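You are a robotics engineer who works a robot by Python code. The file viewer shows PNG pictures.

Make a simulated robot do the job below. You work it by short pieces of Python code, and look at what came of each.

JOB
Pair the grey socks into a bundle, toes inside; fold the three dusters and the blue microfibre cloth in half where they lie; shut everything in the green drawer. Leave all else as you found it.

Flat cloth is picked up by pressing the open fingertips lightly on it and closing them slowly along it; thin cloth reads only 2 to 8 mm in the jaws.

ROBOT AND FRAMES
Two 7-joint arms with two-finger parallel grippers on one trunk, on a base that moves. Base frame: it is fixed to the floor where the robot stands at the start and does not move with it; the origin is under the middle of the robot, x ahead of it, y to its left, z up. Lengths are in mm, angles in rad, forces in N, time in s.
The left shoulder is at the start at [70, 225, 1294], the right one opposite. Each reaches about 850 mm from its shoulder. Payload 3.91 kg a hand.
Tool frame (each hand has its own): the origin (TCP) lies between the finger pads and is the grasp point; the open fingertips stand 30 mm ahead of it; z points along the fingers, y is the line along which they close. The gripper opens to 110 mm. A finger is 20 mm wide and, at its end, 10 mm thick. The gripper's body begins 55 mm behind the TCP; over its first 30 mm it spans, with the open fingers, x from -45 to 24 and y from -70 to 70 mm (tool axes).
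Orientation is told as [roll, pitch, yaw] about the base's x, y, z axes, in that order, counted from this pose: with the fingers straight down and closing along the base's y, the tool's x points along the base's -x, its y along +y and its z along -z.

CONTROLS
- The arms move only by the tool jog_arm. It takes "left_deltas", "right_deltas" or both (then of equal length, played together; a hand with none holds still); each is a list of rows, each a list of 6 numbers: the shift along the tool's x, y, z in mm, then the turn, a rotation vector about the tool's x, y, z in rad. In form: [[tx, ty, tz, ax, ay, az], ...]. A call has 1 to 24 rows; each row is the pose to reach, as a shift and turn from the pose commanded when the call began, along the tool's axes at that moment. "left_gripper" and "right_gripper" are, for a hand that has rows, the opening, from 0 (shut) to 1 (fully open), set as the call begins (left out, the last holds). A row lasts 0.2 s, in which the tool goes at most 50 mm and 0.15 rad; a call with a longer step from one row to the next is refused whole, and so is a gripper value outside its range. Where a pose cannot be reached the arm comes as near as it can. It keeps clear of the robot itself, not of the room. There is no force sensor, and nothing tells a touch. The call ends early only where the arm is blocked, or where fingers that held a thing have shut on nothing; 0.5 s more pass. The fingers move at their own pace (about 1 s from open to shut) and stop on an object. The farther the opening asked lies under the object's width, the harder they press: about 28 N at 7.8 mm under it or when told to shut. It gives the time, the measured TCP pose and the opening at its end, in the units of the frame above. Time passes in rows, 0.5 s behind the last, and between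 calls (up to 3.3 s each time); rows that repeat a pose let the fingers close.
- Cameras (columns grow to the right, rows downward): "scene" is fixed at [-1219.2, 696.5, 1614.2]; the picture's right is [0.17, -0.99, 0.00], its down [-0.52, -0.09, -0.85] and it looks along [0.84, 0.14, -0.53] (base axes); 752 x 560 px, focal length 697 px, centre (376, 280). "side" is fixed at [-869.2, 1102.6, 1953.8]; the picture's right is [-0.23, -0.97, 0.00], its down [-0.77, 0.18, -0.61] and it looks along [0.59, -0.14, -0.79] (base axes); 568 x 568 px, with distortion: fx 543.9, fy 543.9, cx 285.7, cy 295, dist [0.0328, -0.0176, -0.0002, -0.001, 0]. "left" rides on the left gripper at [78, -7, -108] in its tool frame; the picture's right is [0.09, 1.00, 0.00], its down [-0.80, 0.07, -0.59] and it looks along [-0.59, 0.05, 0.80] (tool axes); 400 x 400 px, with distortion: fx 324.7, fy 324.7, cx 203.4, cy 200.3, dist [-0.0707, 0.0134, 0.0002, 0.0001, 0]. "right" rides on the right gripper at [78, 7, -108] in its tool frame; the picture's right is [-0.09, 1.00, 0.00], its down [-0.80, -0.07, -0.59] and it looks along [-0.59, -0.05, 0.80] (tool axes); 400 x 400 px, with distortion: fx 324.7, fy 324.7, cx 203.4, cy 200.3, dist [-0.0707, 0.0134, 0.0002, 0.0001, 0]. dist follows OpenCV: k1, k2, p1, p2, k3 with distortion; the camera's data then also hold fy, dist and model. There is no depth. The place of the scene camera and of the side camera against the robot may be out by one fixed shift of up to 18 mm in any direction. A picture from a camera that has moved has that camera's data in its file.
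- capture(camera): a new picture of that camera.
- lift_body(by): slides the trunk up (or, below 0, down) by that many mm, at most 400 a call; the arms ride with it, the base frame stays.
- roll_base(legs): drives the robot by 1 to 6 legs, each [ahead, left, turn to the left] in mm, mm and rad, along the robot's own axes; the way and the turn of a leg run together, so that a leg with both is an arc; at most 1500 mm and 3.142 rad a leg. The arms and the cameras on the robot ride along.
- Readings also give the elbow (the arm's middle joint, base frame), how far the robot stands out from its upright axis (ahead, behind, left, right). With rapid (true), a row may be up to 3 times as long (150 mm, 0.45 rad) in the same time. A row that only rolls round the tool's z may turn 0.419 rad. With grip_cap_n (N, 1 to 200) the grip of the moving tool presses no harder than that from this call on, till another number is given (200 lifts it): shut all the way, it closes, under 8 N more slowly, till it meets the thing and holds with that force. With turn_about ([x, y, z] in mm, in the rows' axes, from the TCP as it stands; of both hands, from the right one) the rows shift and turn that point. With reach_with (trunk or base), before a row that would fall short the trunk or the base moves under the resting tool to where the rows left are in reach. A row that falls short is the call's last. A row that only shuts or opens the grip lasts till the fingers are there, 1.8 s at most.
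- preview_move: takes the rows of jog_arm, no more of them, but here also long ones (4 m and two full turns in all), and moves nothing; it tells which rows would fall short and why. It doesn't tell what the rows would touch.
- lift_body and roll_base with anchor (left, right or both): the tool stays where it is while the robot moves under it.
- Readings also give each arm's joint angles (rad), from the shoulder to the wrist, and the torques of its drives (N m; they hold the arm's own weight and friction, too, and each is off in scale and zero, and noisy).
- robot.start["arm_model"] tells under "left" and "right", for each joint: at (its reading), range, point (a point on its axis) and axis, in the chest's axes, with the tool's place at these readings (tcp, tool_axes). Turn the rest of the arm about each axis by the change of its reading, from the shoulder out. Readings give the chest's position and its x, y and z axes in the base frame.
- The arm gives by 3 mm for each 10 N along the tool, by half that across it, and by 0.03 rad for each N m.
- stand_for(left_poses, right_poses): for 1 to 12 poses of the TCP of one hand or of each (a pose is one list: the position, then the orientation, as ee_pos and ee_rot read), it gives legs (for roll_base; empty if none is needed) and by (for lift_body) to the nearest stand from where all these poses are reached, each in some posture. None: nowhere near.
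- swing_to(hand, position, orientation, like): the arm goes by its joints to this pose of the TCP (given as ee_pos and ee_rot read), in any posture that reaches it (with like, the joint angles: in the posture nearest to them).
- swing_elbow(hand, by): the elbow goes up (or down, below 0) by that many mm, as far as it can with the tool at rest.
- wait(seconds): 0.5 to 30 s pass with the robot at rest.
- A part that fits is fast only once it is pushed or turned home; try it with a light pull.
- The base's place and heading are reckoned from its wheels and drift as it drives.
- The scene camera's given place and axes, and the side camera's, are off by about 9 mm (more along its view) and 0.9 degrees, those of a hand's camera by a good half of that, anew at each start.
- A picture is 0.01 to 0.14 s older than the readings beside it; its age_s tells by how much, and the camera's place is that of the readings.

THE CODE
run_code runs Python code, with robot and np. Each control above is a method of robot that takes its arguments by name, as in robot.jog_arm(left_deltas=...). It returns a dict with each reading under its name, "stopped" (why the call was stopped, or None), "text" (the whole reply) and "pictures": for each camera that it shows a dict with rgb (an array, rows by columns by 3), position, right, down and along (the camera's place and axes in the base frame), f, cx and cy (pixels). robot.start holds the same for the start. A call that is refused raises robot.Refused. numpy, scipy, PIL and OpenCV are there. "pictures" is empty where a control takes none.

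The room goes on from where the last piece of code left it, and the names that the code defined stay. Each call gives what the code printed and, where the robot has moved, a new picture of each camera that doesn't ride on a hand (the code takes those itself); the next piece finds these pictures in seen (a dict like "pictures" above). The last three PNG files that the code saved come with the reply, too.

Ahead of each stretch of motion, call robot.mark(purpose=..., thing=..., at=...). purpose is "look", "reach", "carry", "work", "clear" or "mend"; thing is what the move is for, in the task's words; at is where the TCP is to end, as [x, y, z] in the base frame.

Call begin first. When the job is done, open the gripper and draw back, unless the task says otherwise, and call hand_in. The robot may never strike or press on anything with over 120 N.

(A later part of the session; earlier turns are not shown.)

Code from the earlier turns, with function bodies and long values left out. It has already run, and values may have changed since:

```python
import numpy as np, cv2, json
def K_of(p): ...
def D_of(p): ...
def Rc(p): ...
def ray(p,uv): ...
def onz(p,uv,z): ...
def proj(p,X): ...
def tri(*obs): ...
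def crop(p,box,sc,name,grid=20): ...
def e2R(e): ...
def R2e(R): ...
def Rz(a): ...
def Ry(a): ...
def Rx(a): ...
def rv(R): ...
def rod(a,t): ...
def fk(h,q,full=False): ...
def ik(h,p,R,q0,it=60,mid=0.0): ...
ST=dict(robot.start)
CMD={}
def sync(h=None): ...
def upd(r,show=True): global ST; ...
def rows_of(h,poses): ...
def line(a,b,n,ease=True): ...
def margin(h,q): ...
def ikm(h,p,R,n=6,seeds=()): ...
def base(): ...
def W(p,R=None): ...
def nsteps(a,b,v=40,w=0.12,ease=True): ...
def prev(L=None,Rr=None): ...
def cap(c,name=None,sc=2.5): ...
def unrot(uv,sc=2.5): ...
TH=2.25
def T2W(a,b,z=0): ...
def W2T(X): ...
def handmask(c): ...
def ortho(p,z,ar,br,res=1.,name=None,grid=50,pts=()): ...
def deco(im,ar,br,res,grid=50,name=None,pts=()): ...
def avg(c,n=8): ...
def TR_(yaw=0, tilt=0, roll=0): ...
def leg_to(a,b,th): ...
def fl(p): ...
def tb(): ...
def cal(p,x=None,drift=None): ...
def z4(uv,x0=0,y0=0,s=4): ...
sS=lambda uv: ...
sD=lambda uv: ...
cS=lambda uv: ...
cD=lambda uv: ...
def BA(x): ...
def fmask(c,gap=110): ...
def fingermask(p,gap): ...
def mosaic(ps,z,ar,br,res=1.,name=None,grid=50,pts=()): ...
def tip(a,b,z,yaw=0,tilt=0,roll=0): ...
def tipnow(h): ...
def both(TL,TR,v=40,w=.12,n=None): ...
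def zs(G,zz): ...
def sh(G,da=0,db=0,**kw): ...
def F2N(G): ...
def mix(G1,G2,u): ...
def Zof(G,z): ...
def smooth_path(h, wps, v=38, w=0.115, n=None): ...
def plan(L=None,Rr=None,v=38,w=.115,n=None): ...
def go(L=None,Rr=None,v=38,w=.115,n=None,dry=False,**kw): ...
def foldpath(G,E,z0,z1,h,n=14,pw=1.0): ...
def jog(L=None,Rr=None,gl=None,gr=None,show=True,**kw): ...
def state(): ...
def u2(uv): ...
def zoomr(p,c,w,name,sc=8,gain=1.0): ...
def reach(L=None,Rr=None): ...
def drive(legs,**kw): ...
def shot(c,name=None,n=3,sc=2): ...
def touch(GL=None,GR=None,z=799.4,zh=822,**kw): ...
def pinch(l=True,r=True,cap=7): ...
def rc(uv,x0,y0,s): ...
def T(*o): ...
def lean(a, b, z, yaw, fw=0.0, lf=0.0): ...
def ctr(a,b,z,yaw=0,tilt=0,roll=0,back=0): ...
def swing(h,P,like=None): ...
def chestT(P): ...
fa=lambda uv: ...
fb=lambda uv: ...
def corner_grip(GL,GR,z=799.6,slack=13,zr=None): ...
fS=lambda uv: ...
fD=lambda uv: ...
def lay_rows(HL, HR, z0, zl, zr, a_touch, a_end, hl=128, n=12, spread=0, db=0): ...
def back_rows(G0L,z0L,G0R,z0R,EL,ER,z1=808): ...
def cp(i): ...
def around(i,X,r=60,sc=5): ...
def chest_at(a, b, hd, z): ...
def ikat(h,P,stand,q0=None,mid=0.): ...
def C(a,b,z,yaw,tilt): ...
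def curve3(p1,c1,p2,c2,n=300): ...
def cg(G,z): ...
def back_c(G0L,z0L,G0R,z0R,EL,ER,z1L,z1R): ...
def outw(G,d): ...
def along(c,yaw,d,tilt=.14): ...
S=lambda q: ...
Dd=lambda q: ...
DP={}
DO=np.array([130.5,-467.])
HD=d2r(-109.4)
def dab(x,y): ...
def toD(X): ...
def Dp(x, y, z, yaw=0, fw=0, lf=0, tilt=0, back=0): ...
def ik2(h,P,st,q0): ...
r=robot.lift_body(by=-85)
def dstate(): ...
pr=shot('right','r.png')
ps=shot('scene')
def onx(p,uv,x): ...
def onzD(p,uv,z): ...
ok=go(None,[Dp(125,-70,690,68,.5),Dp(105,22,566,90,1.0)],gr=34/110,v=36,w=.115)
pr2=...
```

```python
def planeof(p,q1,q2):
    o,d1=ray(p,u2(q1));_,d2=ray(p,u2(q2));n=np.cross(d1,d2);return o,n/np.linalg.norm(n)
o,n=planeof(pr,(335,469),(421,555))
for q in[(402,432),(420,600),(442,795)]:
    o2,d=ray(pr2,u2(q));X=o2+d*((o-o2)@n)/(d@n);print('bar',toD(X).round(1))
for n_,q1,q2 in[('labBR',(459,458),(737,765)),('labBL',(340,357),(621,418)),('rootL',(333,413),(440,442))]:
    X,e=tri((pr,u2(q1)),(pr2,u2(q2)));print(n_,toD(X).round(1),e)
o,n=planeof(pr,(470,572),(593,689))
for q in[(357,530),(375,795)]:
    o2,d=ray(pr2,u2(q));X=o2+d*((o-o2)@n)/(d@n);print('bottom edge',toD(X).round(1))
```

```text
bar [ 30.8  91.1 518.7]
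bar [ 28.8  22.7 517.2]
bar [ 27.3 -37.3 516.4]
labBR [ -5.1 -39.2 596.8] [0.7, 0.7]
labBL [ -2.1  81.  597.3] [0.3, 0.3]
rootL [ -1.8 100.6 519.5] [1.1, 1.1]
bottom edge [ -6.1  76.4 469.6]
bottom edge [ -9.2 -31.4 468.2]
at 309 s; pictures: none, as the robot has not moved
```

```python
DO0=DO.copy();HD0=HD
DO=dab(-3.7,20.5);HD=HD+.027
robot.mark(purpose='reach',thing='green drawer handle',at=Dp(32.5,0,517.2,90,1.0,back=16)[0].round().tolist())
B=[Dp(32.5,0,517.2,90,1.0,back=bk) for bk in(-60,-38,-16,2,12,16)]
t=reach(None,B);print(t)
if 'every' in t:
    jog(None,B,gr=28/110,grip_cap_n=200);pr=shot('right','a.png')
    jog(None,[CMD['right']],gr=0);dstate();pr=shot('right','r.png')
    for L_ in(250,330,400):
        print(L_,reach(None,[Dp(32.5+x,0,517.2,90,1.0,back=16) for x in np.linspace(0,L_,14)[1:]]))
```

```text
every row is in reach
t 310.4 stopped None base [370.5  81.1] -1.874 chestz 1097.6
  left tip [ 454.5 -425.   844.2] low 844.2 gap 20.6 q [2.11, 0.83, -2.12, 1.92, -1.32, 0.29, 1.04] err [ 0.  -0.4 -1.4] 0.0
  right tip [ 153.  -460.7  508.1] low 492.1 gap 28.0 q [1.08, -0.01, -2.53, 1.0, -0.1, -0.95, 1.05] err [-1.4 -1.5 -0.5] 0.002
pic 221 right
t 311.2 stopped None base [370.5  81.1] -1.874 chestz 1097.7
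  left tip [ 454.5 -424.7  844.4] low 844.4 gap 20.6 q [2.11, 0.83, -2.12, 1.92, -1.32, 0.29, 1.04] err [ 0.  -0.1 -1.2] 0.0
  right tip [ 152.8 -460.2  508.3] low 499.1 gap 11.8 q [1.08, -0.01, -2.53, 1.0, -0.1, -0.95, 1.05] err [-1.6 -1.1 -0.3] 0.002
 D base [599.5  40. ] 0.008 left [143.9 275.  844.4] elbow [ 343.  478. 1200.] right [ 17.6  -1.2 508.3] elbow [ 272. -166.  942.] 
pic 222 right
250 every row is in reach
330 every row is in reach
400 right hand would fall short: row 12, 13 (row 12: the arm would meet the robot's body; short by 31.0 mm and 0.0 rad; another posture of the arm reaches the last pose; with reach_with the robot looks for a place from which the rows are in reach)
at 311 s; pictures: scene, side, a.png, r.png
```

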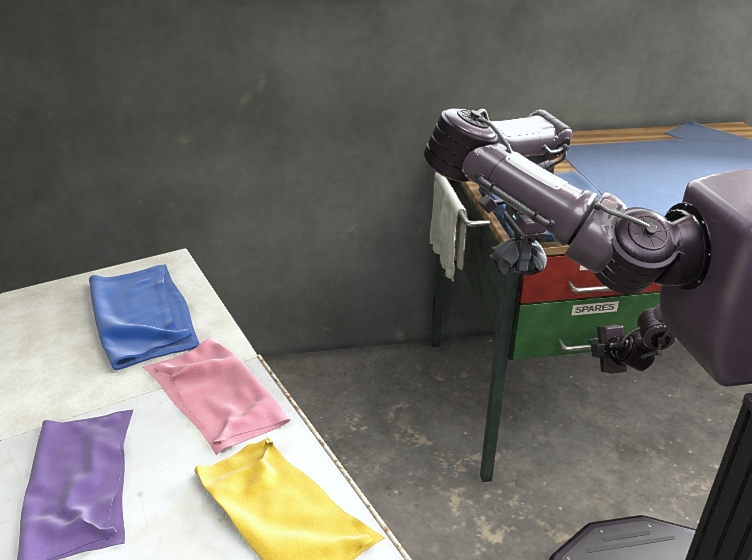

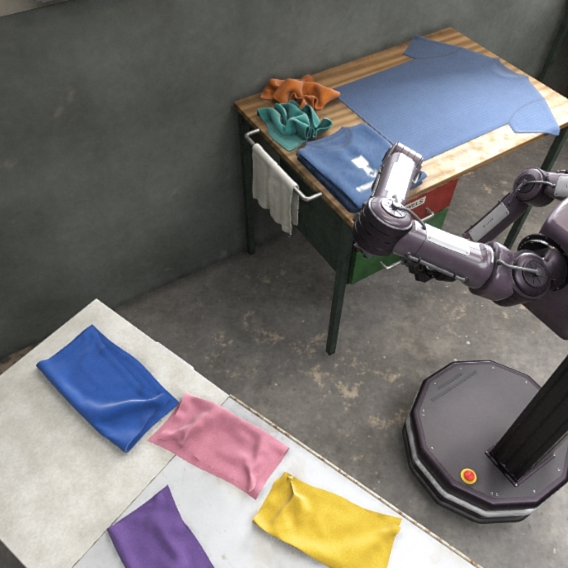

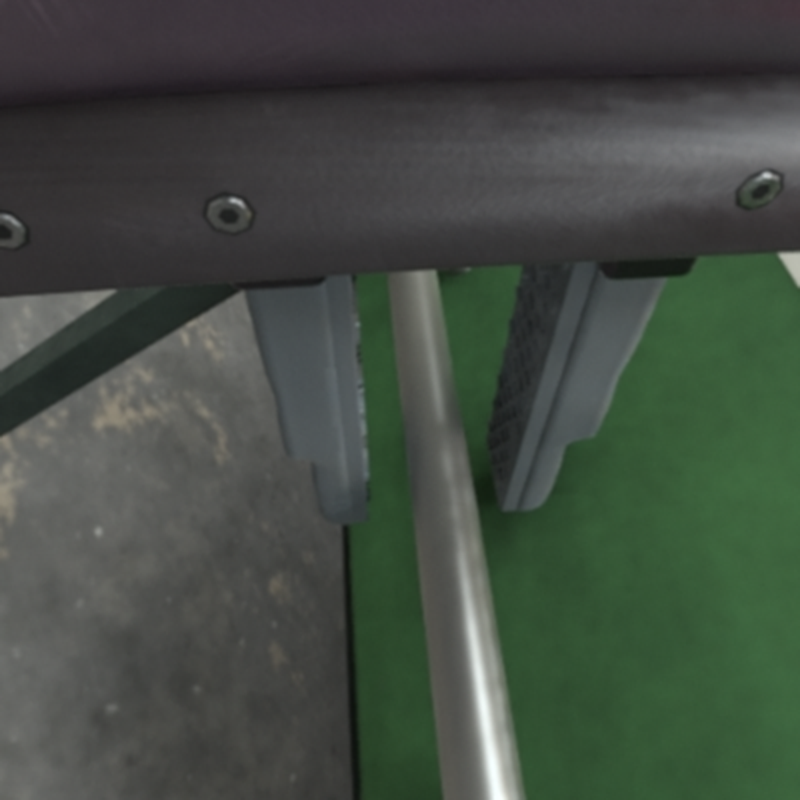

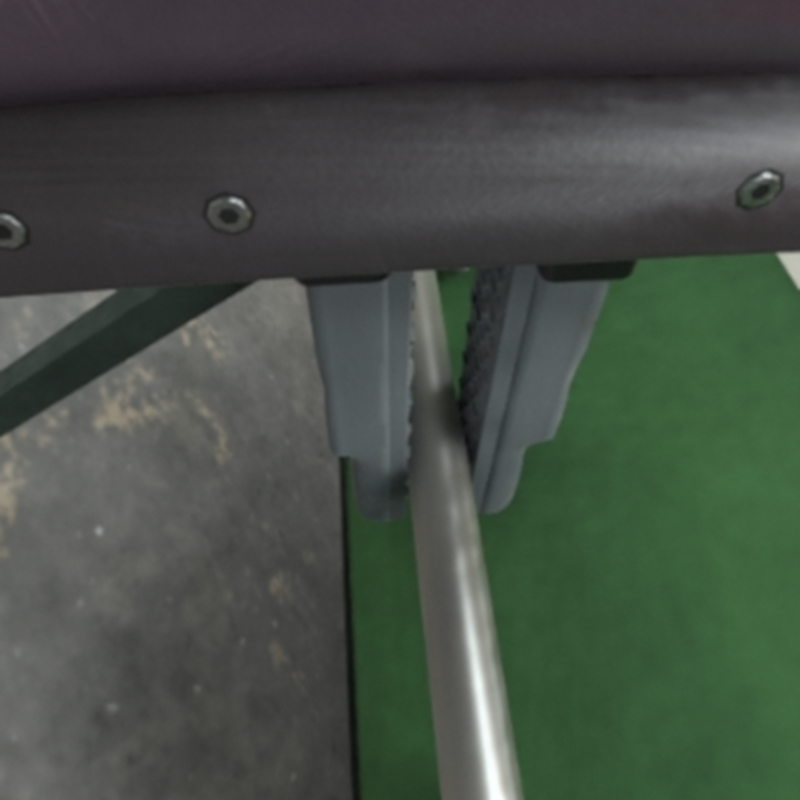

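```python
HP=lambda x:Dp(32.5+x,0,517.2,90,1.0,back=16)
robot.mark(purpose='work',thing='green drawer (pull open)',at=HP(300)[0].round().tolist())
jog(None,[HP(x) for x in(3,10,22,40,64,92,122,152,180,200,213,220)]);dstate()
print(ST['right_joint torques'])
pl=shot('left','l.png');pr=shot('right','r.png');ps=shot('scene');pd=shot('side')
crop(ps,(480,230,700,430),4,'a.png')
```

```text
t 314.0 stopped None base [370.5  81.1] -1.874 chestz 1098.1
  left tip [ 454.6 -424.8  844.3] low 844.3 gap 20.6 q [2.11, 0.83, -2.12, 1.92, -1.32, 0.29, 1.04] err [ 0.2 -0.3 -1.3] 0.001
  right tip [ 220.9 -251.8  508.1] low 499.0 gap 11.8 q [0.7, 0.11, -2.57, 1.28, 1.28, -1.31, -0.22] err [-1.1 -2.  -0.5] 0.003
 D base [599.5  40. ] 0.008 left [143.8 275.2 844.3] elbow [ 343.  478. 1200.] right [ 2.368e+02 -3.000e-01  5.081e+02] elbow [ 349. -203.  858.] 
[3.85, -1.68, 2.5, 4.19, 0.63, 0.22, 0.17]
pic 223 left
pic 224 right
pic 225 scene
pic 226 side
at 314 s; pictures: scene, side, l.png, r.png, a.png
```

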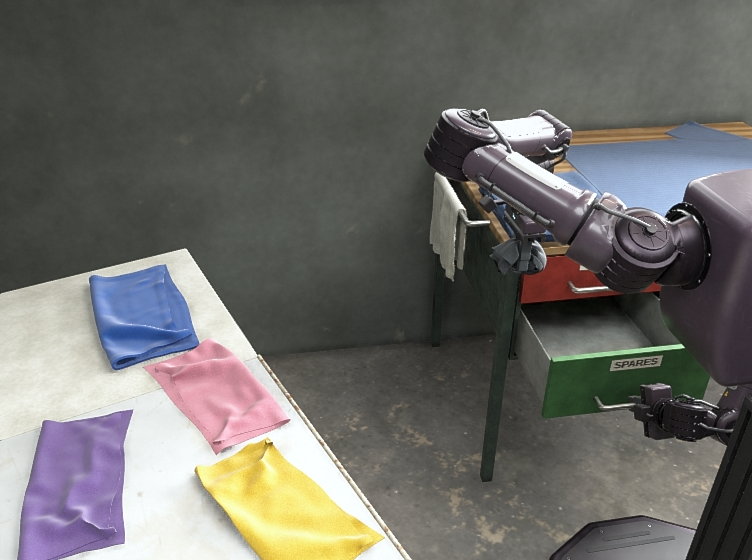

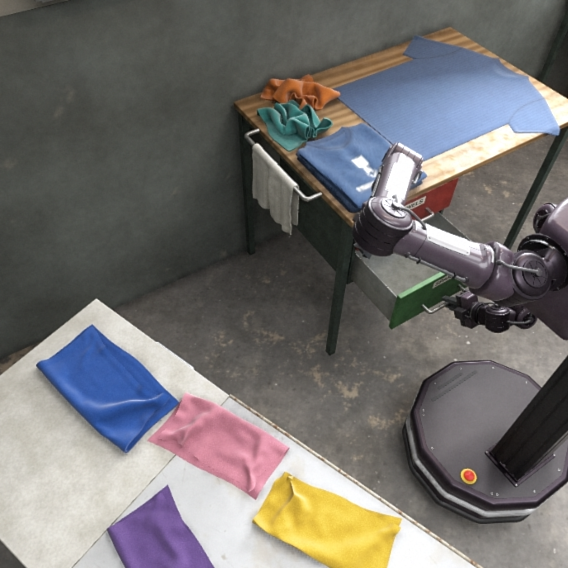

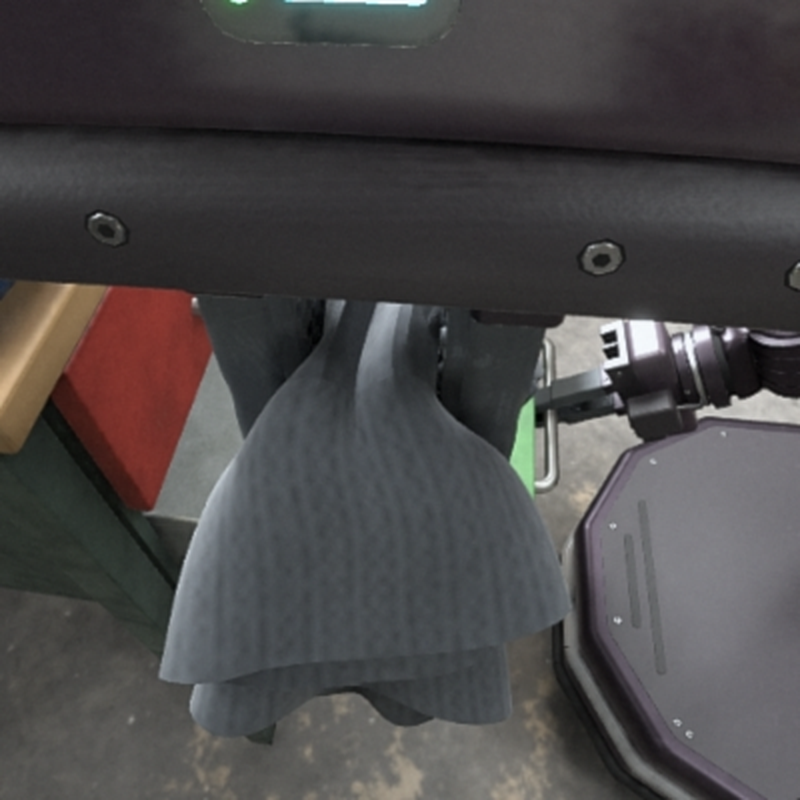

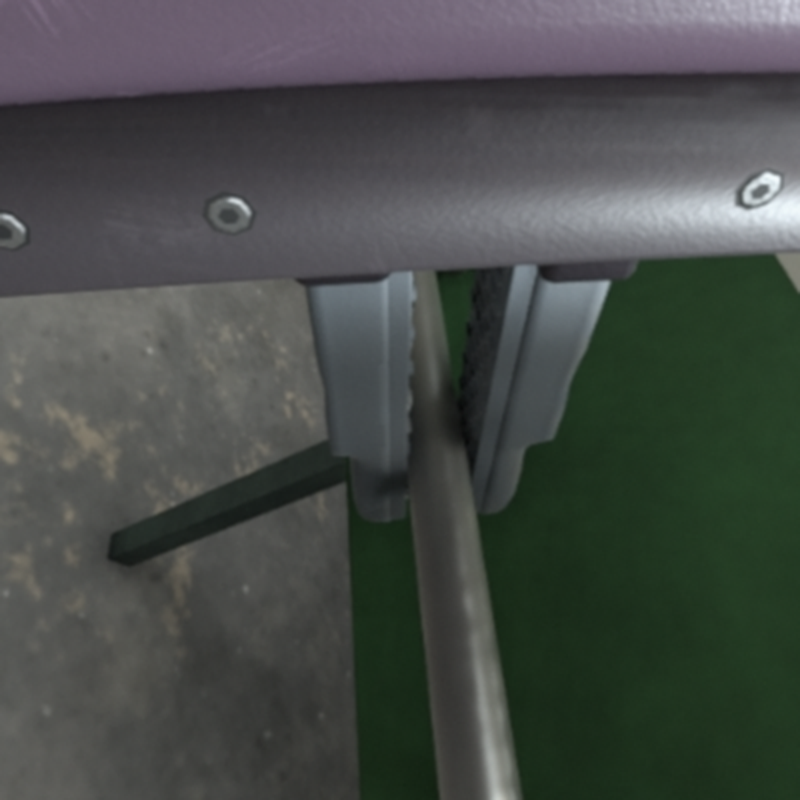

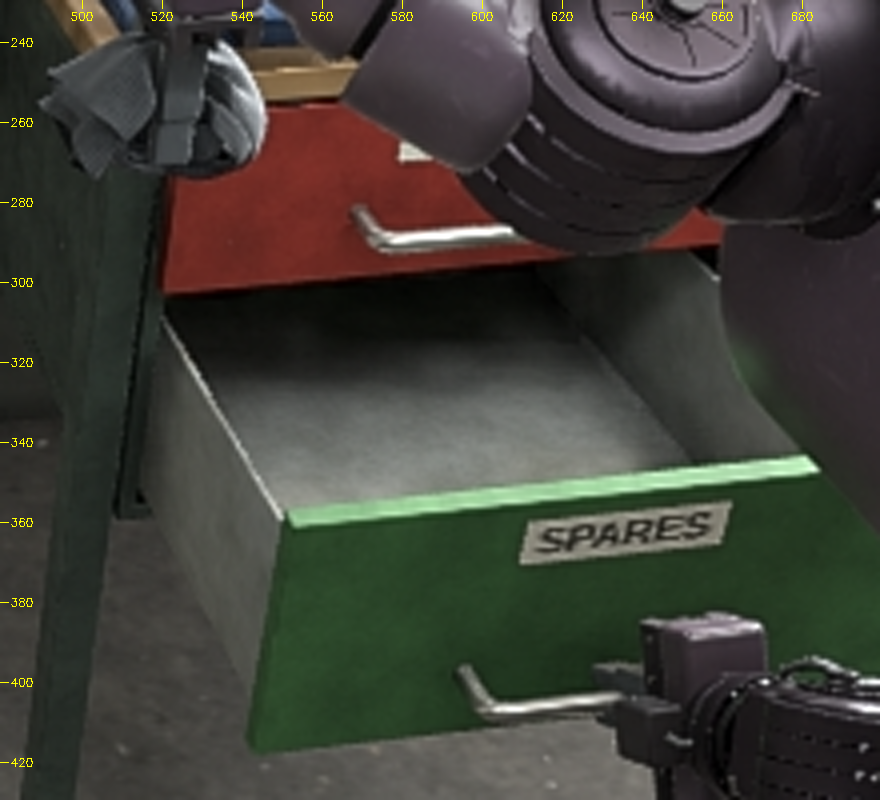

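```python
B=[HP(x) for x in(226,238,253,268,282,295,307,318,328,335,340)]
t=reach(None,B);print(t)
if 'every' in t:
    jog(None,B);dstate();print(ST['right_joint torques'])
    pr=shot('right','r.png');ps=shot('scene');pd=shot('side')
    crop(ps,(480,230,752,480),4,'a.png')
```

```text
every row is in reach
t 317.6 stopped None base [370.5  81.1] -1.874 chestz 1097.7
  left tip [ 454.6 -425.   844.2] low 844.2 gap 20.6 q [2.11, 0.82, -2.12, 1.91, -1.32, 0.29, 1.04] err [ 0.1 -0.5 -1.4] 0.001
  right tip [ 257.8 -137.9  508. ] low 498.8 gap 11.8 q [-0.12, 0.28, -1.68, 1.29, 1.43, -0.41, -0.96] err [-0.9 -2.2 -0.7] 0.005
 D base [599.5  40. ] 0.008 left [143.6 275.2 844.2] elbow [ 342.  477. 1200.] right [ 3.566e+02 -1.000e-01  5.080e+02] elbow [ 565. -247.  806.] 
[-3.81, -1.35, -1.27, 5.52, 0.91, 0.31, 0.1]
pic 227 right
pic 228 scene
pic 229 side
at 318 s; pictures: scene, side, r.png, a.png
```

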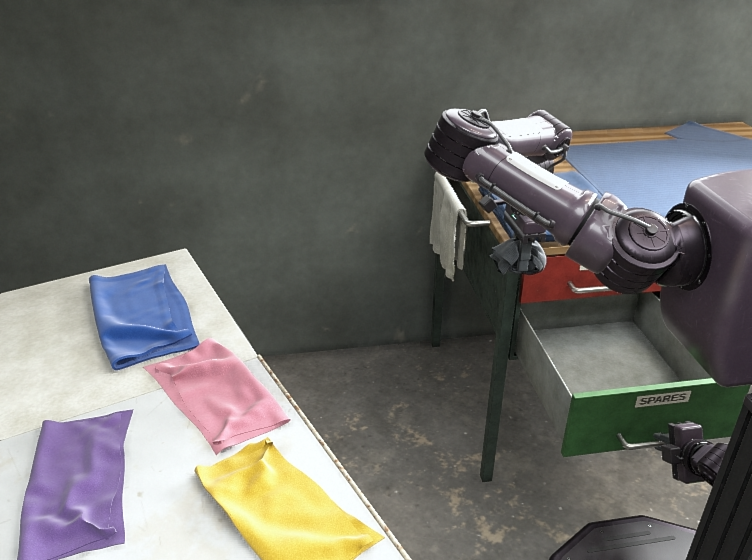

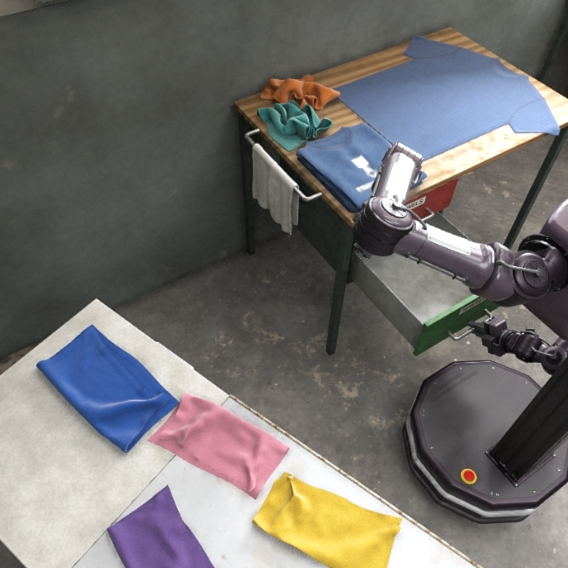

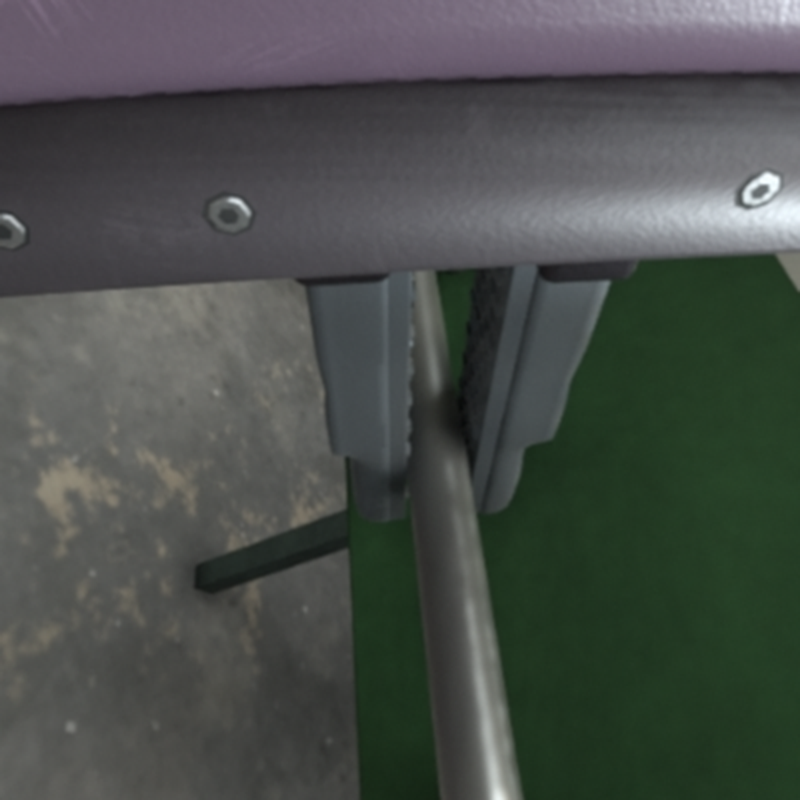

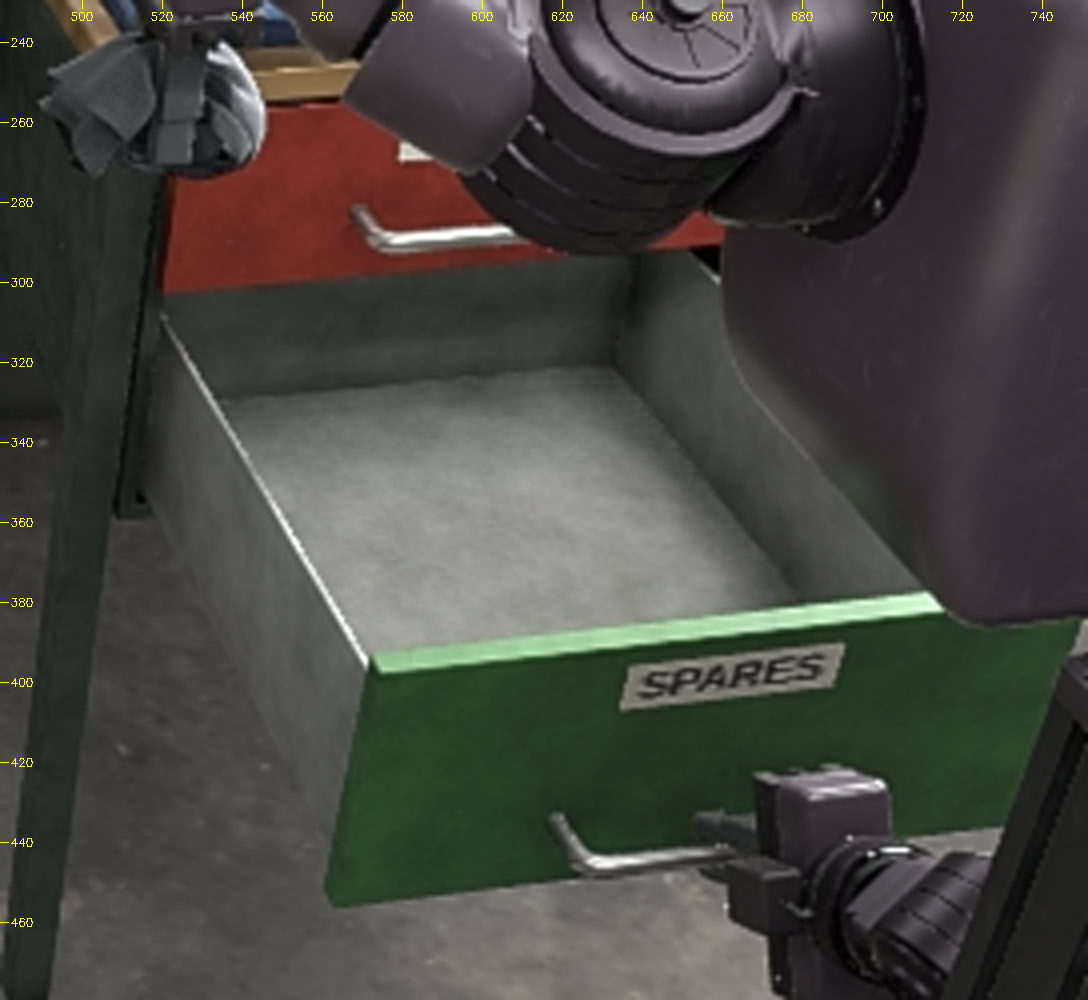

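```python
def toD0(X):
    t=W2T(np.array(X,float));d=t[:2]-DO0;return np.array([-(d@[np.cos(HD0),np.sin(HD0)]),d@[-np.sin(HD0),np.cos(HD0)],t[2]])
def on0(p,uv,ax,val):
    o,d=ray(p,uv);o2=toD0(o);d2=toD0(o+d)-o2;return (o2+d2*(val-o2[ax])/d2[ax]).round(1)
Z=lambda q:z4(q,480,230,4)
for n,q in[('front TL',(380,672)),('front BL',(337,907)),('root L',(556,820))]: print(n,on0(ps,Z(q),0,340))
print('front top rear edge',on0(ps,Z((370,656)),2,638))
for q in[(163,317),(365,662)]: print('left wall top',on0(ps,Z(q),1,192))
for q in[(695,252),(920,590)]: print('right wall top',on0(ps,Z(q),1,-192))
for q in[(612,366),(795,600)]: print('right floor edge',on0(ps,Z(q),1,-190))
for q in[(225,400),(612,366)]: print('rear floor edge',on0(ps,Z(q),2,476))
crop(pd,(340,190,520,370),6,'a.png')
```

```text
front TL [340.  203.2 640.2]
front BL [340.  201.2 472.7]
root L [340.   84.2 517.8]
front top rear edge [325.3 202.1 638. ]
left wall top [-10.9 192.  619.2]
left wall top [303.9 192.  613.8]
right wall top [ -59.8 -192.   593.6]
right wall top [ 224.2 -192.   542.6]
right floor edge [-116.9 -190.   462.1]
right floor edge [ 128.2 -190.   455.2]
rear floor edge [-105.9   98.5  476. ]
rear floor edge [ -99.1 -178.1  476. ]
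at 318 s; pictures: a.png
```

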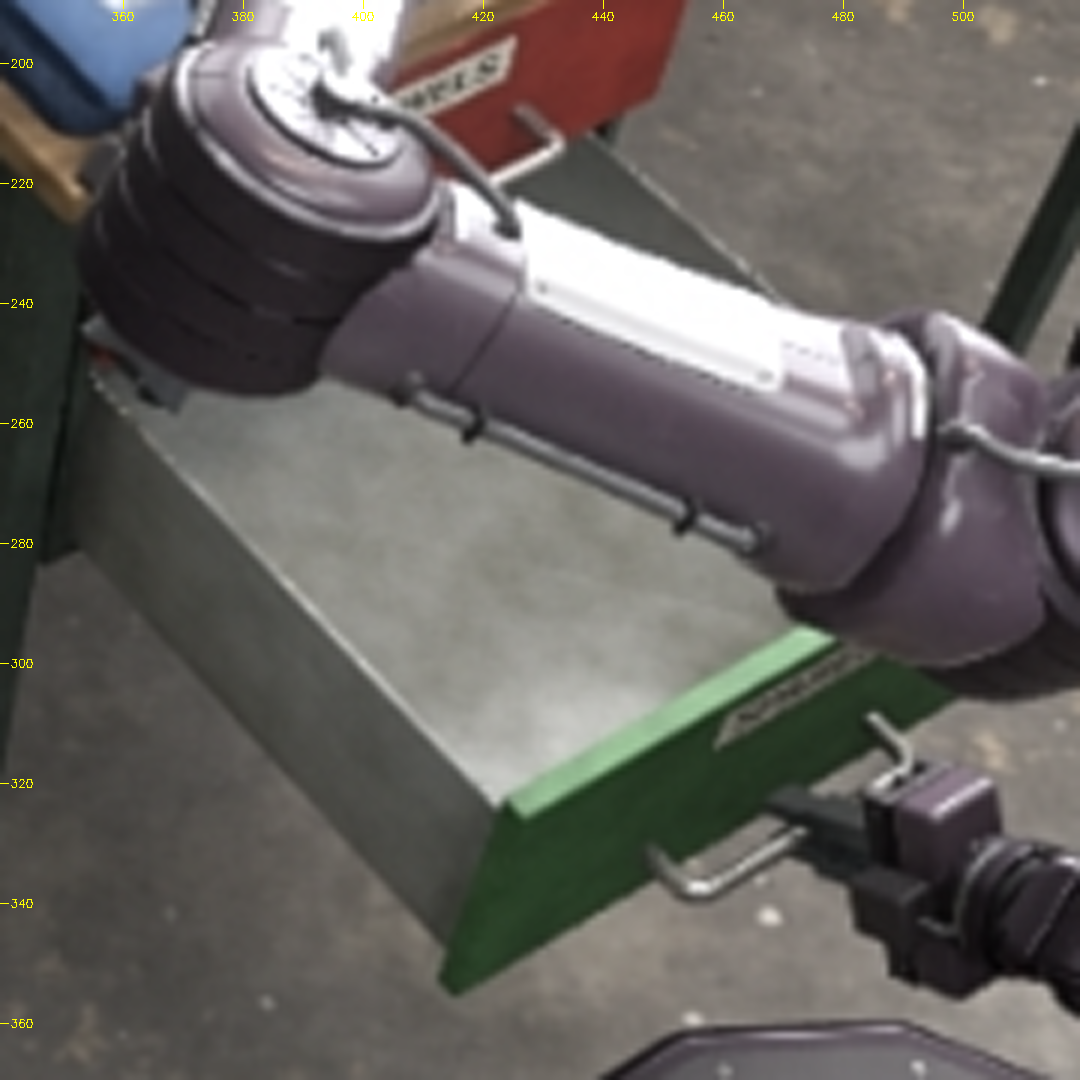

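```python
robot.mark(purpose='clear',thing='green drawer handle',at=Dp(220,-140,860,45,tilt=.14)[0].round().tolist())
def HB(x,bk): return Dp(32.5+x,0,517.2,90,1.0,back=bk)
pre=[HB(340,16),HB(340,14),HB(340,0),HB(340,-14)]
t=reach(None,pre);print(t)
sv=dict(CMD);CMD['right']=pre[-1]
A,B=plan([Dp(150,200,800,-85,.1),Dp(125,70,720,-90,.22),Dp(100,60,640,-90,.25)],[Dp(405,-50,600,82,.75),Dp(385,-110,720,62,.35),Dp(240,-140,860,45,tilt=.14)],v=38)
CMD.update(sv)
A=[CMD['left']]*4+A;B=pre+B;print(len(B),reach(A,B))
```

```text
right hand would fall short: row 3, 4 (row 3: the arm would meet the robot's body; short by 14.0 mm and 0.0 rad; another posture of the arm reaches the last pose; with reach_with the robot looks for a place from which the rows are in reach)
20 right hand would fall short: row 3, 4, 5, 6, 7, 8, 9, 11, 12, 13, 14, 15, 16, 17, 18, 19, 20 (row 3: the arm would meet the robot's body; short by 14.0 mm and 0.0 rad; another posture of the arm reaches the last pose; with reach_with the robot looks for a place from which the rows are in reach)
at 318 s; pictures: scene, side
```

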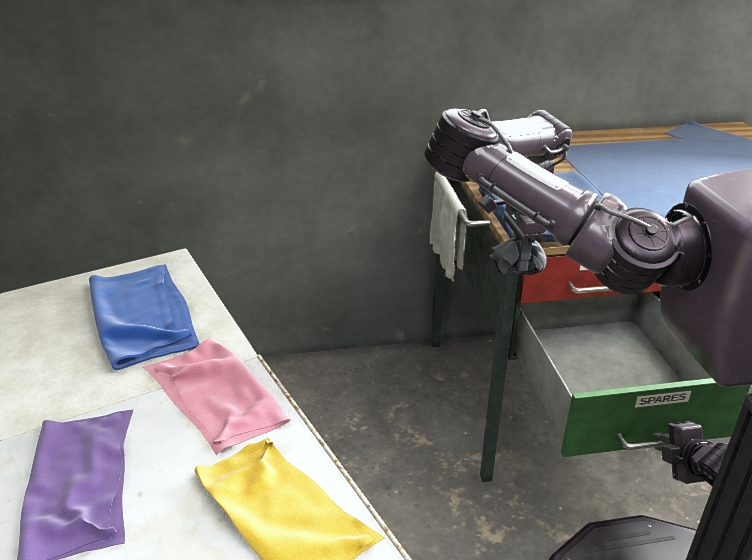

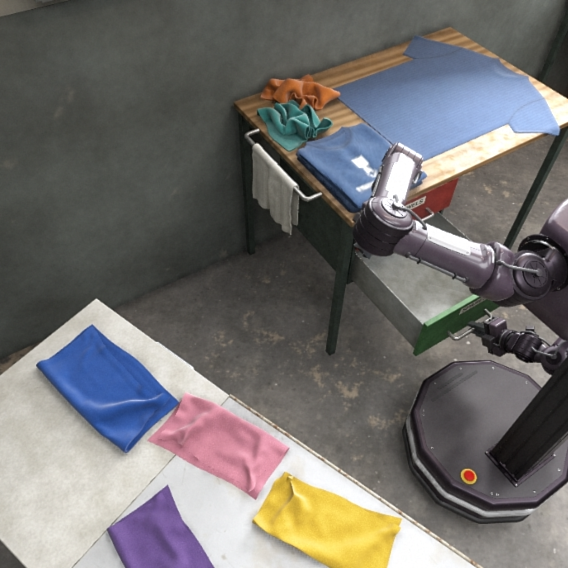

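```python
def HB(y,fw,bk,yaw=90): return Dp(372.5,y,517.2,yaw,fw,back=bk)
for nm,pre,wps in[
 ('a',[HB(0,1,16),HB(-8,.97,14),HB(-22,.9,6),HB(-36,.82,-8),HB(-48,.74,-24)],[Dp(395,-90,610,82,.5),Dp(375,-130,720,62,.25),Dp(240,-140,860,45,tilt=.14)]),
 ('b',[HB(0,1,16),HB(-4,.95,14),HB(-14,.85,6),HB(-26,.75,-8),HB(-40,.65,-24)],[Dp(395,-110,610,85,.4),Dp(370,-160,720,70,.15),Dp(240,-160,860,45,tilt=.14)])]:
    print(nm,reach(None,pre)[:150])
    sv=dict(CMD);CMD['right']=pre[-1]
    _,B=plan(None,wps,v=38);CMD.update(sv)
    print(len(pre+B),reach(None,pre+B))
```

```text
a every row is in reach
20 right hand would fall short: row 11, 12, 13, 14, 15, 16, 17, 18, 19, 20 (row 11: the arm would meet the robot's body; short by 20.0 mm and 0.07 rad; another posture of the arm reaches the last pose; with reach_with the robot looks for a place from which the rows are in reach)
b every row is in reach
19 right hand would fall short: row 11, 12, 13, 14, 15, 16, 17, 18, 19 (row 11: joint 4 at its end (1 is at the shoulder); short by 8.0 mm and 0.017 rad; another posture of the arm reaches the last pose; with reach_with the robot looks for a place from which the rows are in reach)
at 318 s; pictures: scene, side
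```

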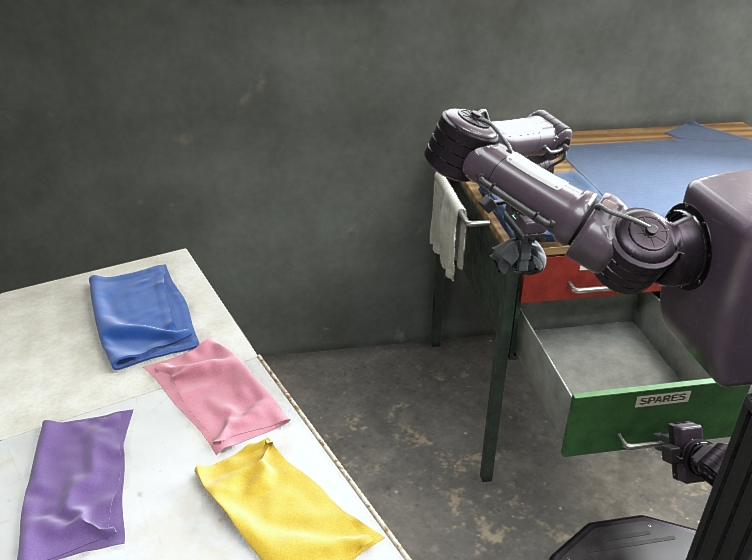

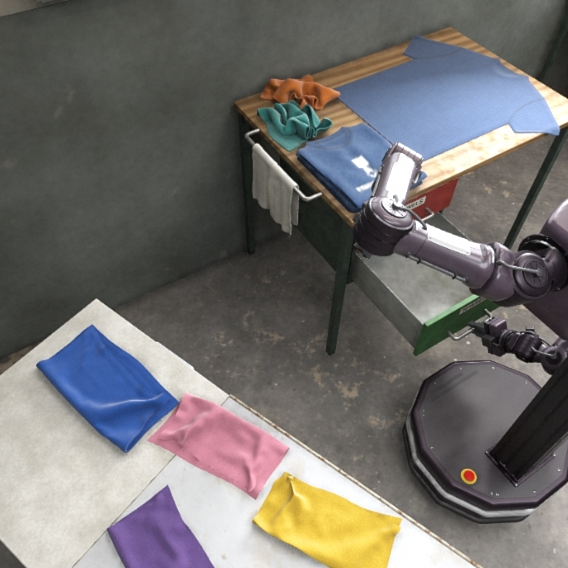

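```python
pre=[HB(0,1,16),HB(-6,.97,14),HB(-18,.9,6),HB(-32,.82,-8),HB(-46,.74,-24)]
for wps in [[Dp(392,-80,590,85,.4),Dp(372,-100,662,75,.15),Dp(270,-115,680,60,.05,tilt=.05),Dp(170,-130,860,45,tilt=.14)],
            [Dp(392,-70,590,88,.45),Dp(372,-70,662,82,.15),Dp(250,-80,690,65,.05,tilt=.05),Dp(160,-120,860,45,tilt=.14)],
            [Dp(392,-110,590,85,.4),Dp(372,-190,662,75,.15),Dp(270,-250,690,60,.05,tilt=.05),Dp(170,-200,860,45,tilt=.14)]]:
    sv=dict(CMD);CMD['right']=pre[-1]
    _,B=plan(None,wps,v=42,w=.12);CMD.update(sv)
    print(len(pre+B),reach(None,pre+B)[:330])
```

```text
22 right hand would fall short: row 18, 19, 20, 21, 22 (row 18: joint 6 at its end (1 is at the shoulder); short by 23.0 mm and 0.035 rad; another posture of the arm reaches the last pose; with reach_with the robot looks for a place from which the rows are in reach)
21 right hand would fall short: row 11, 12, 13, 14, 15, 16, 17, 18, 19, 20, 21 (row 11: the arm would meet the robot's body; short by 16.0 mm and 0.07 rad; another posture of the arm reaches the last pose; with reach_with the robot looks for a place from which the rows are in reach)
22 every row is in reach
at 318 s; pictures: scene, side
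```

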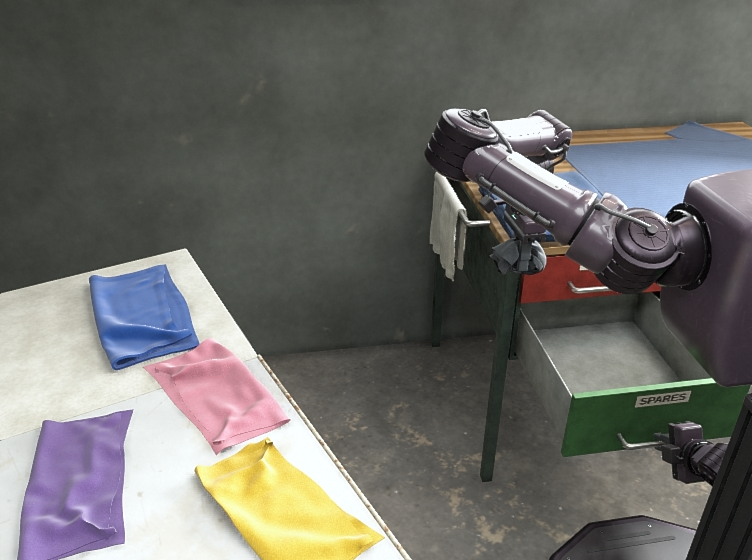

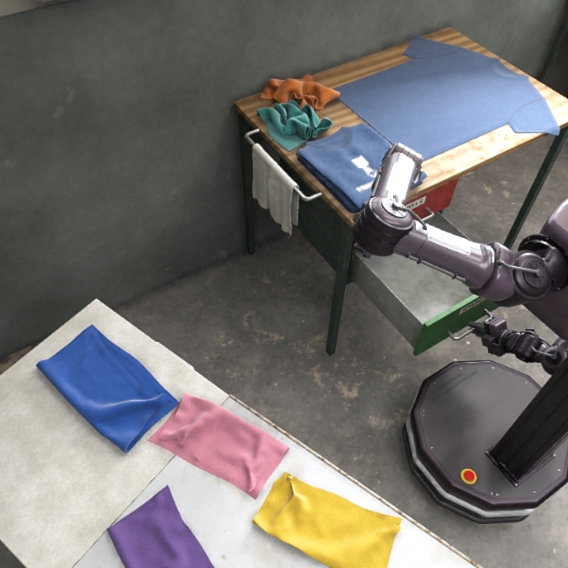

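```python
sv=dict(CMD);CMD['right']=pre[-1]
_,B=plan(None,[Dp(392,-110,590,85,.4),Dp(375,-190,665,75,.15),Dp(270,-250,695,60,.05,tilt=.05),Dp(170,-200,880,45,tilt=.14)],v=42,w=.12);CMD.update(sv)
B=pre+B
A,_=plan([Dp(150,200,800,-85,.1),Dp(128,75,715,-90,.22),Dp(100,60,630,-90,.25)],None,n=len(B))
t=reach(A,B);print(len(B),t)
if 'every' in t:
    # the right fingers open first, on their own order, so the left grip stays as it is
    jog(A,B,gr=27/110);dstate()
    pl=shot('left','l.png');pr=shot('right','r.png');ps=shot('scene');pd=shot('side')
```

```text
23 every row is in reach
t 324.3 stopped None base [370.5  81.1] -1.874 chestz 1098.2
  left tip [ 236.8 -401.   628.7] low 625.2 gap 18.4 q [1.55, 0.12, -2.18, 1.48, -0.91, -0.22, 1.36] err [ 0.3 -0.5 -1.3] 0.002
  right tip [  10.4 -255.1  879.4] low 878.0 gap 26.8 q [2.02, 1.12, -1.83, 2.11, -1.46, 0.21, 1.78] err [ 0.1 -0.9 -0.6] 0.005
 D base [599.5  40. ] 0.008 left [ 99.6  60.5 628.7] elbow [ 233.  289. 1081.] right [ 169.2 -199.6  879.4] elbow [ 391. -444. 1158.] 
pic 230 left
pic 231 right
pic 232 scene
pic 233 side
at 324 s; pictures: scene, side, l.png, r.png
```

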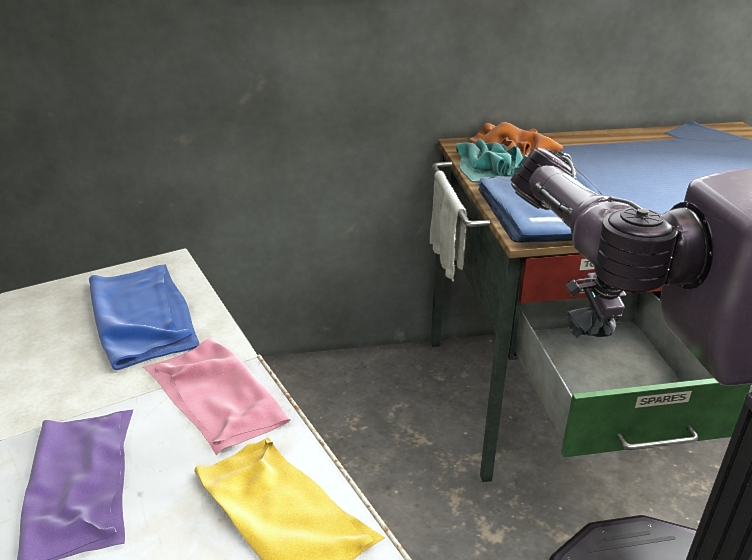

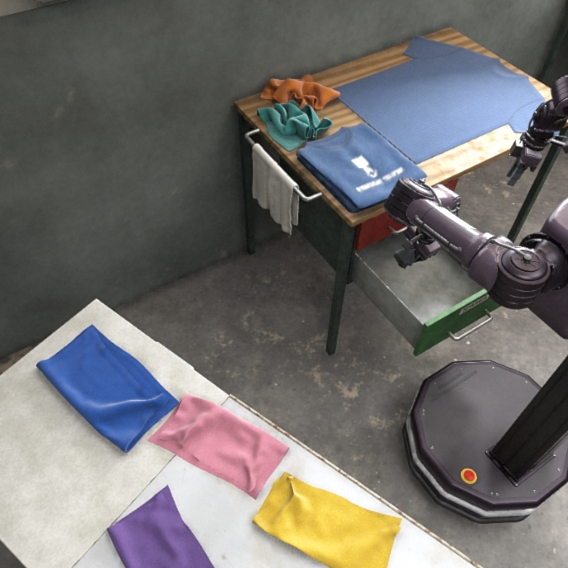

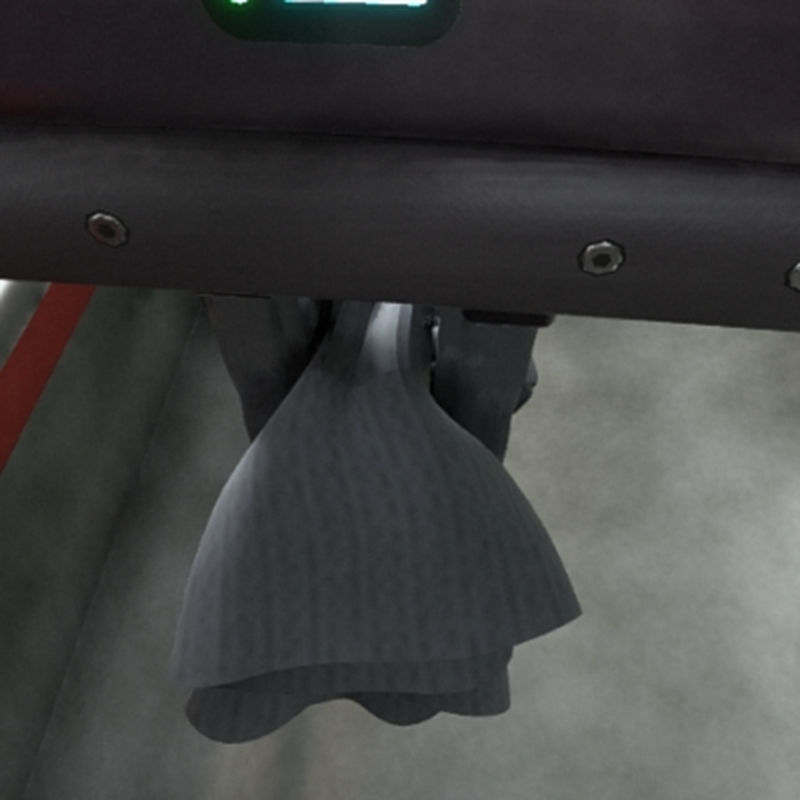

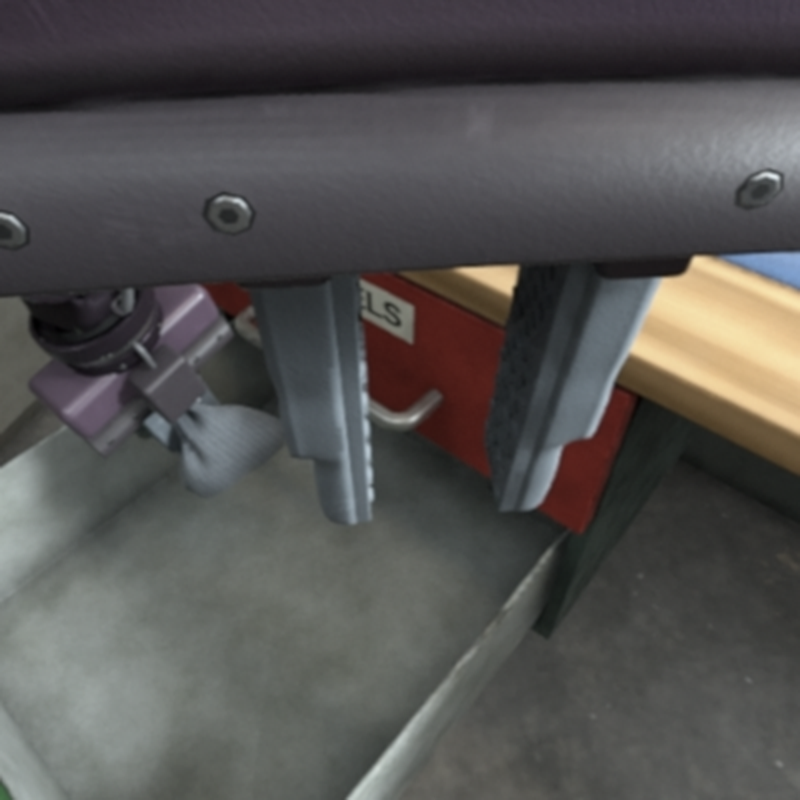

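```python
def onD(p,uv,ax,val):
    o,d=ray(p,uv);o2=toD(o);d2=toD(o+d)-o2;return (o2+d2*(val-o2[ax])/d2[ax]).round(1)
def rayD(p,uv,f=toD):
    o,d=ray(p,uv);o2=f(o);return o2,f(o+d)-o2
# left wall top from right cam and side cam
def meet(r1,pl_):
    o,d=r1;(o2,d1),(_,d2)=pl_;n=np.cross(d1,d2);return (o+d*((o2-o)@n)/(d@n)).round(1)
Zd=lambda q:z4(q,340,190,6)
pd0=cp(229);ps0=cp(228)
print('left wall top',meet(rayD(pr,u2((30,448))),[rayD(pd0,Zd((100,388)),toD0),rayD(pd0,Zd((497,805)),toD0)]))
print('right wall top',meet(rayD(pr,u2((450,675))),[rayD(pd0,Zd((592,138)),toD0),rayD(pd0,Zd((755,283)),toD0)]))
for y in(180,185,190): print(y,'left floor edge',onD(pr,u2((5,602)),1,y),onD(pr,u2((120,515)),1,y))
print('rear floor edge',meet(rayD(pl,u2((115,530))),[rayD(ps0,Z((225,400)),toD0),rayD(ps0,Z((612,366)),toD0)]),meet(rayD(pl,u2((30,765))),[rayD(ps0,Z((225,400)),toD0),rayD(ps0,Z((612,366)),toD0)]))
print('front floor edge',onD(pr,u2((5,712)),0,323),onD(pr,u2((60,795)),0,323))
print('red BR',onD(pr,u2((582,533)),0,0),onD(pr,u2((440,397)),0,0))
```

```text
left wall top [186.4 186.1 605.6]
right wall top [ 107.9 -179.5  599.8]
180 left floor edge [273.3 180.  475.8] [151.2 180.  476.3]
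185 left floor edge [273.7 185.  469.7] [150.1 185.  470.3]
190 left floor edge [274.  190.  463.7] [149.1 190.  464.2]
rear floor edge [-110.6   -8.1  470.4] [-109.4  116.1  473.6]
front floor edge [323.  101.9 458. ] [323.    6.  471.7]
red BR [   0.  -198.8  649.4] [ -0. -83. 696.]
at 324 s; pictures: none, as the robot has not moved
```

```python
SP=lambda bk,dz=0:Dp(58,60,490+dz,-90,.38,back=bk)
robot.mark(purpose='carry',thing='grey sock bundle (into the green drawer)',at=SP(0)[0].round().tolist())
A=[Dp(102,60,618,-90,.29),Dp(99,60,592,-90,.35),SP(-75),SP(-48),SP(-24),SP(-8),SP(0)]
t=reach(A);print(t)
if 'every' in t:
    jog(A,None);pr=shot('right','a.png')
    robot.mark(purpose='clear',thing='grey sock bundle',at=SP(-170)[0].round().tolist())
    A=[SP(0),SP(0,2),SP(0,6),SP(0,9),SP(-12,10),SP(-40,10),SP(-75,10),SP(-110,10),SP(-140,10),SP(-160,10)]
    jog(A,None,gl=78/110,grip_cap_n=200);dstate()
    pl=shot('left','l.png');pr=shot('right','r.png');ps=shot('scene')
```

```text
every row is in reach
t 326.2 stopped None base [370.5  81.1] -1.874 chestz 1097.7
  left tip [ 224.2 -440.5  489. ] low 483.8 gap 18.0 q [1.14, -0.0, -2.19, 0.93, -0.63, -0.35, 1.02] err [ 0.8 -0.1 -1. ] 0.005
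  right tip [  10.2 -254.9  879.4] low 878.0 gap 26.8 q [2.02, 1.12, -1.83, 2.11, -1.46, 0.21, 1.78] err [-0.1 -0.8 -0.6] 0.004
pic 234 right
t 330.5 stopped None base [370.5  81.1] -1.874 chestz 1097.2
  left tip [ 241.8 -384.3  646.9] low 630.6 gap 78.2 q [1.46, 0.23, -2.01, 1.64, -1.03, -0.52, 1.36] err [ 0.1 -0.4 -1.6] 0.005
  right tip [   9.9 -255.   878.8] low 877.4 gap 26.8 q [2.02, 1.12, -1.83, 2.11, -1.46, 0.21, 1.78] err [-0.4 -0.9 -1.2] 0.004
 D base [599.5  40. ] 0.008 left [117.   60.2 646.9] elbow [ 239.  321. 1055.] right [ 169.1 -200.2  878.8] elbow [ 392. -443. 1157.] 
pic 235 left
pic 236 right
pic 237 scene
at 330 s; pictures: scene, side, a.png, l.png, r.png
```

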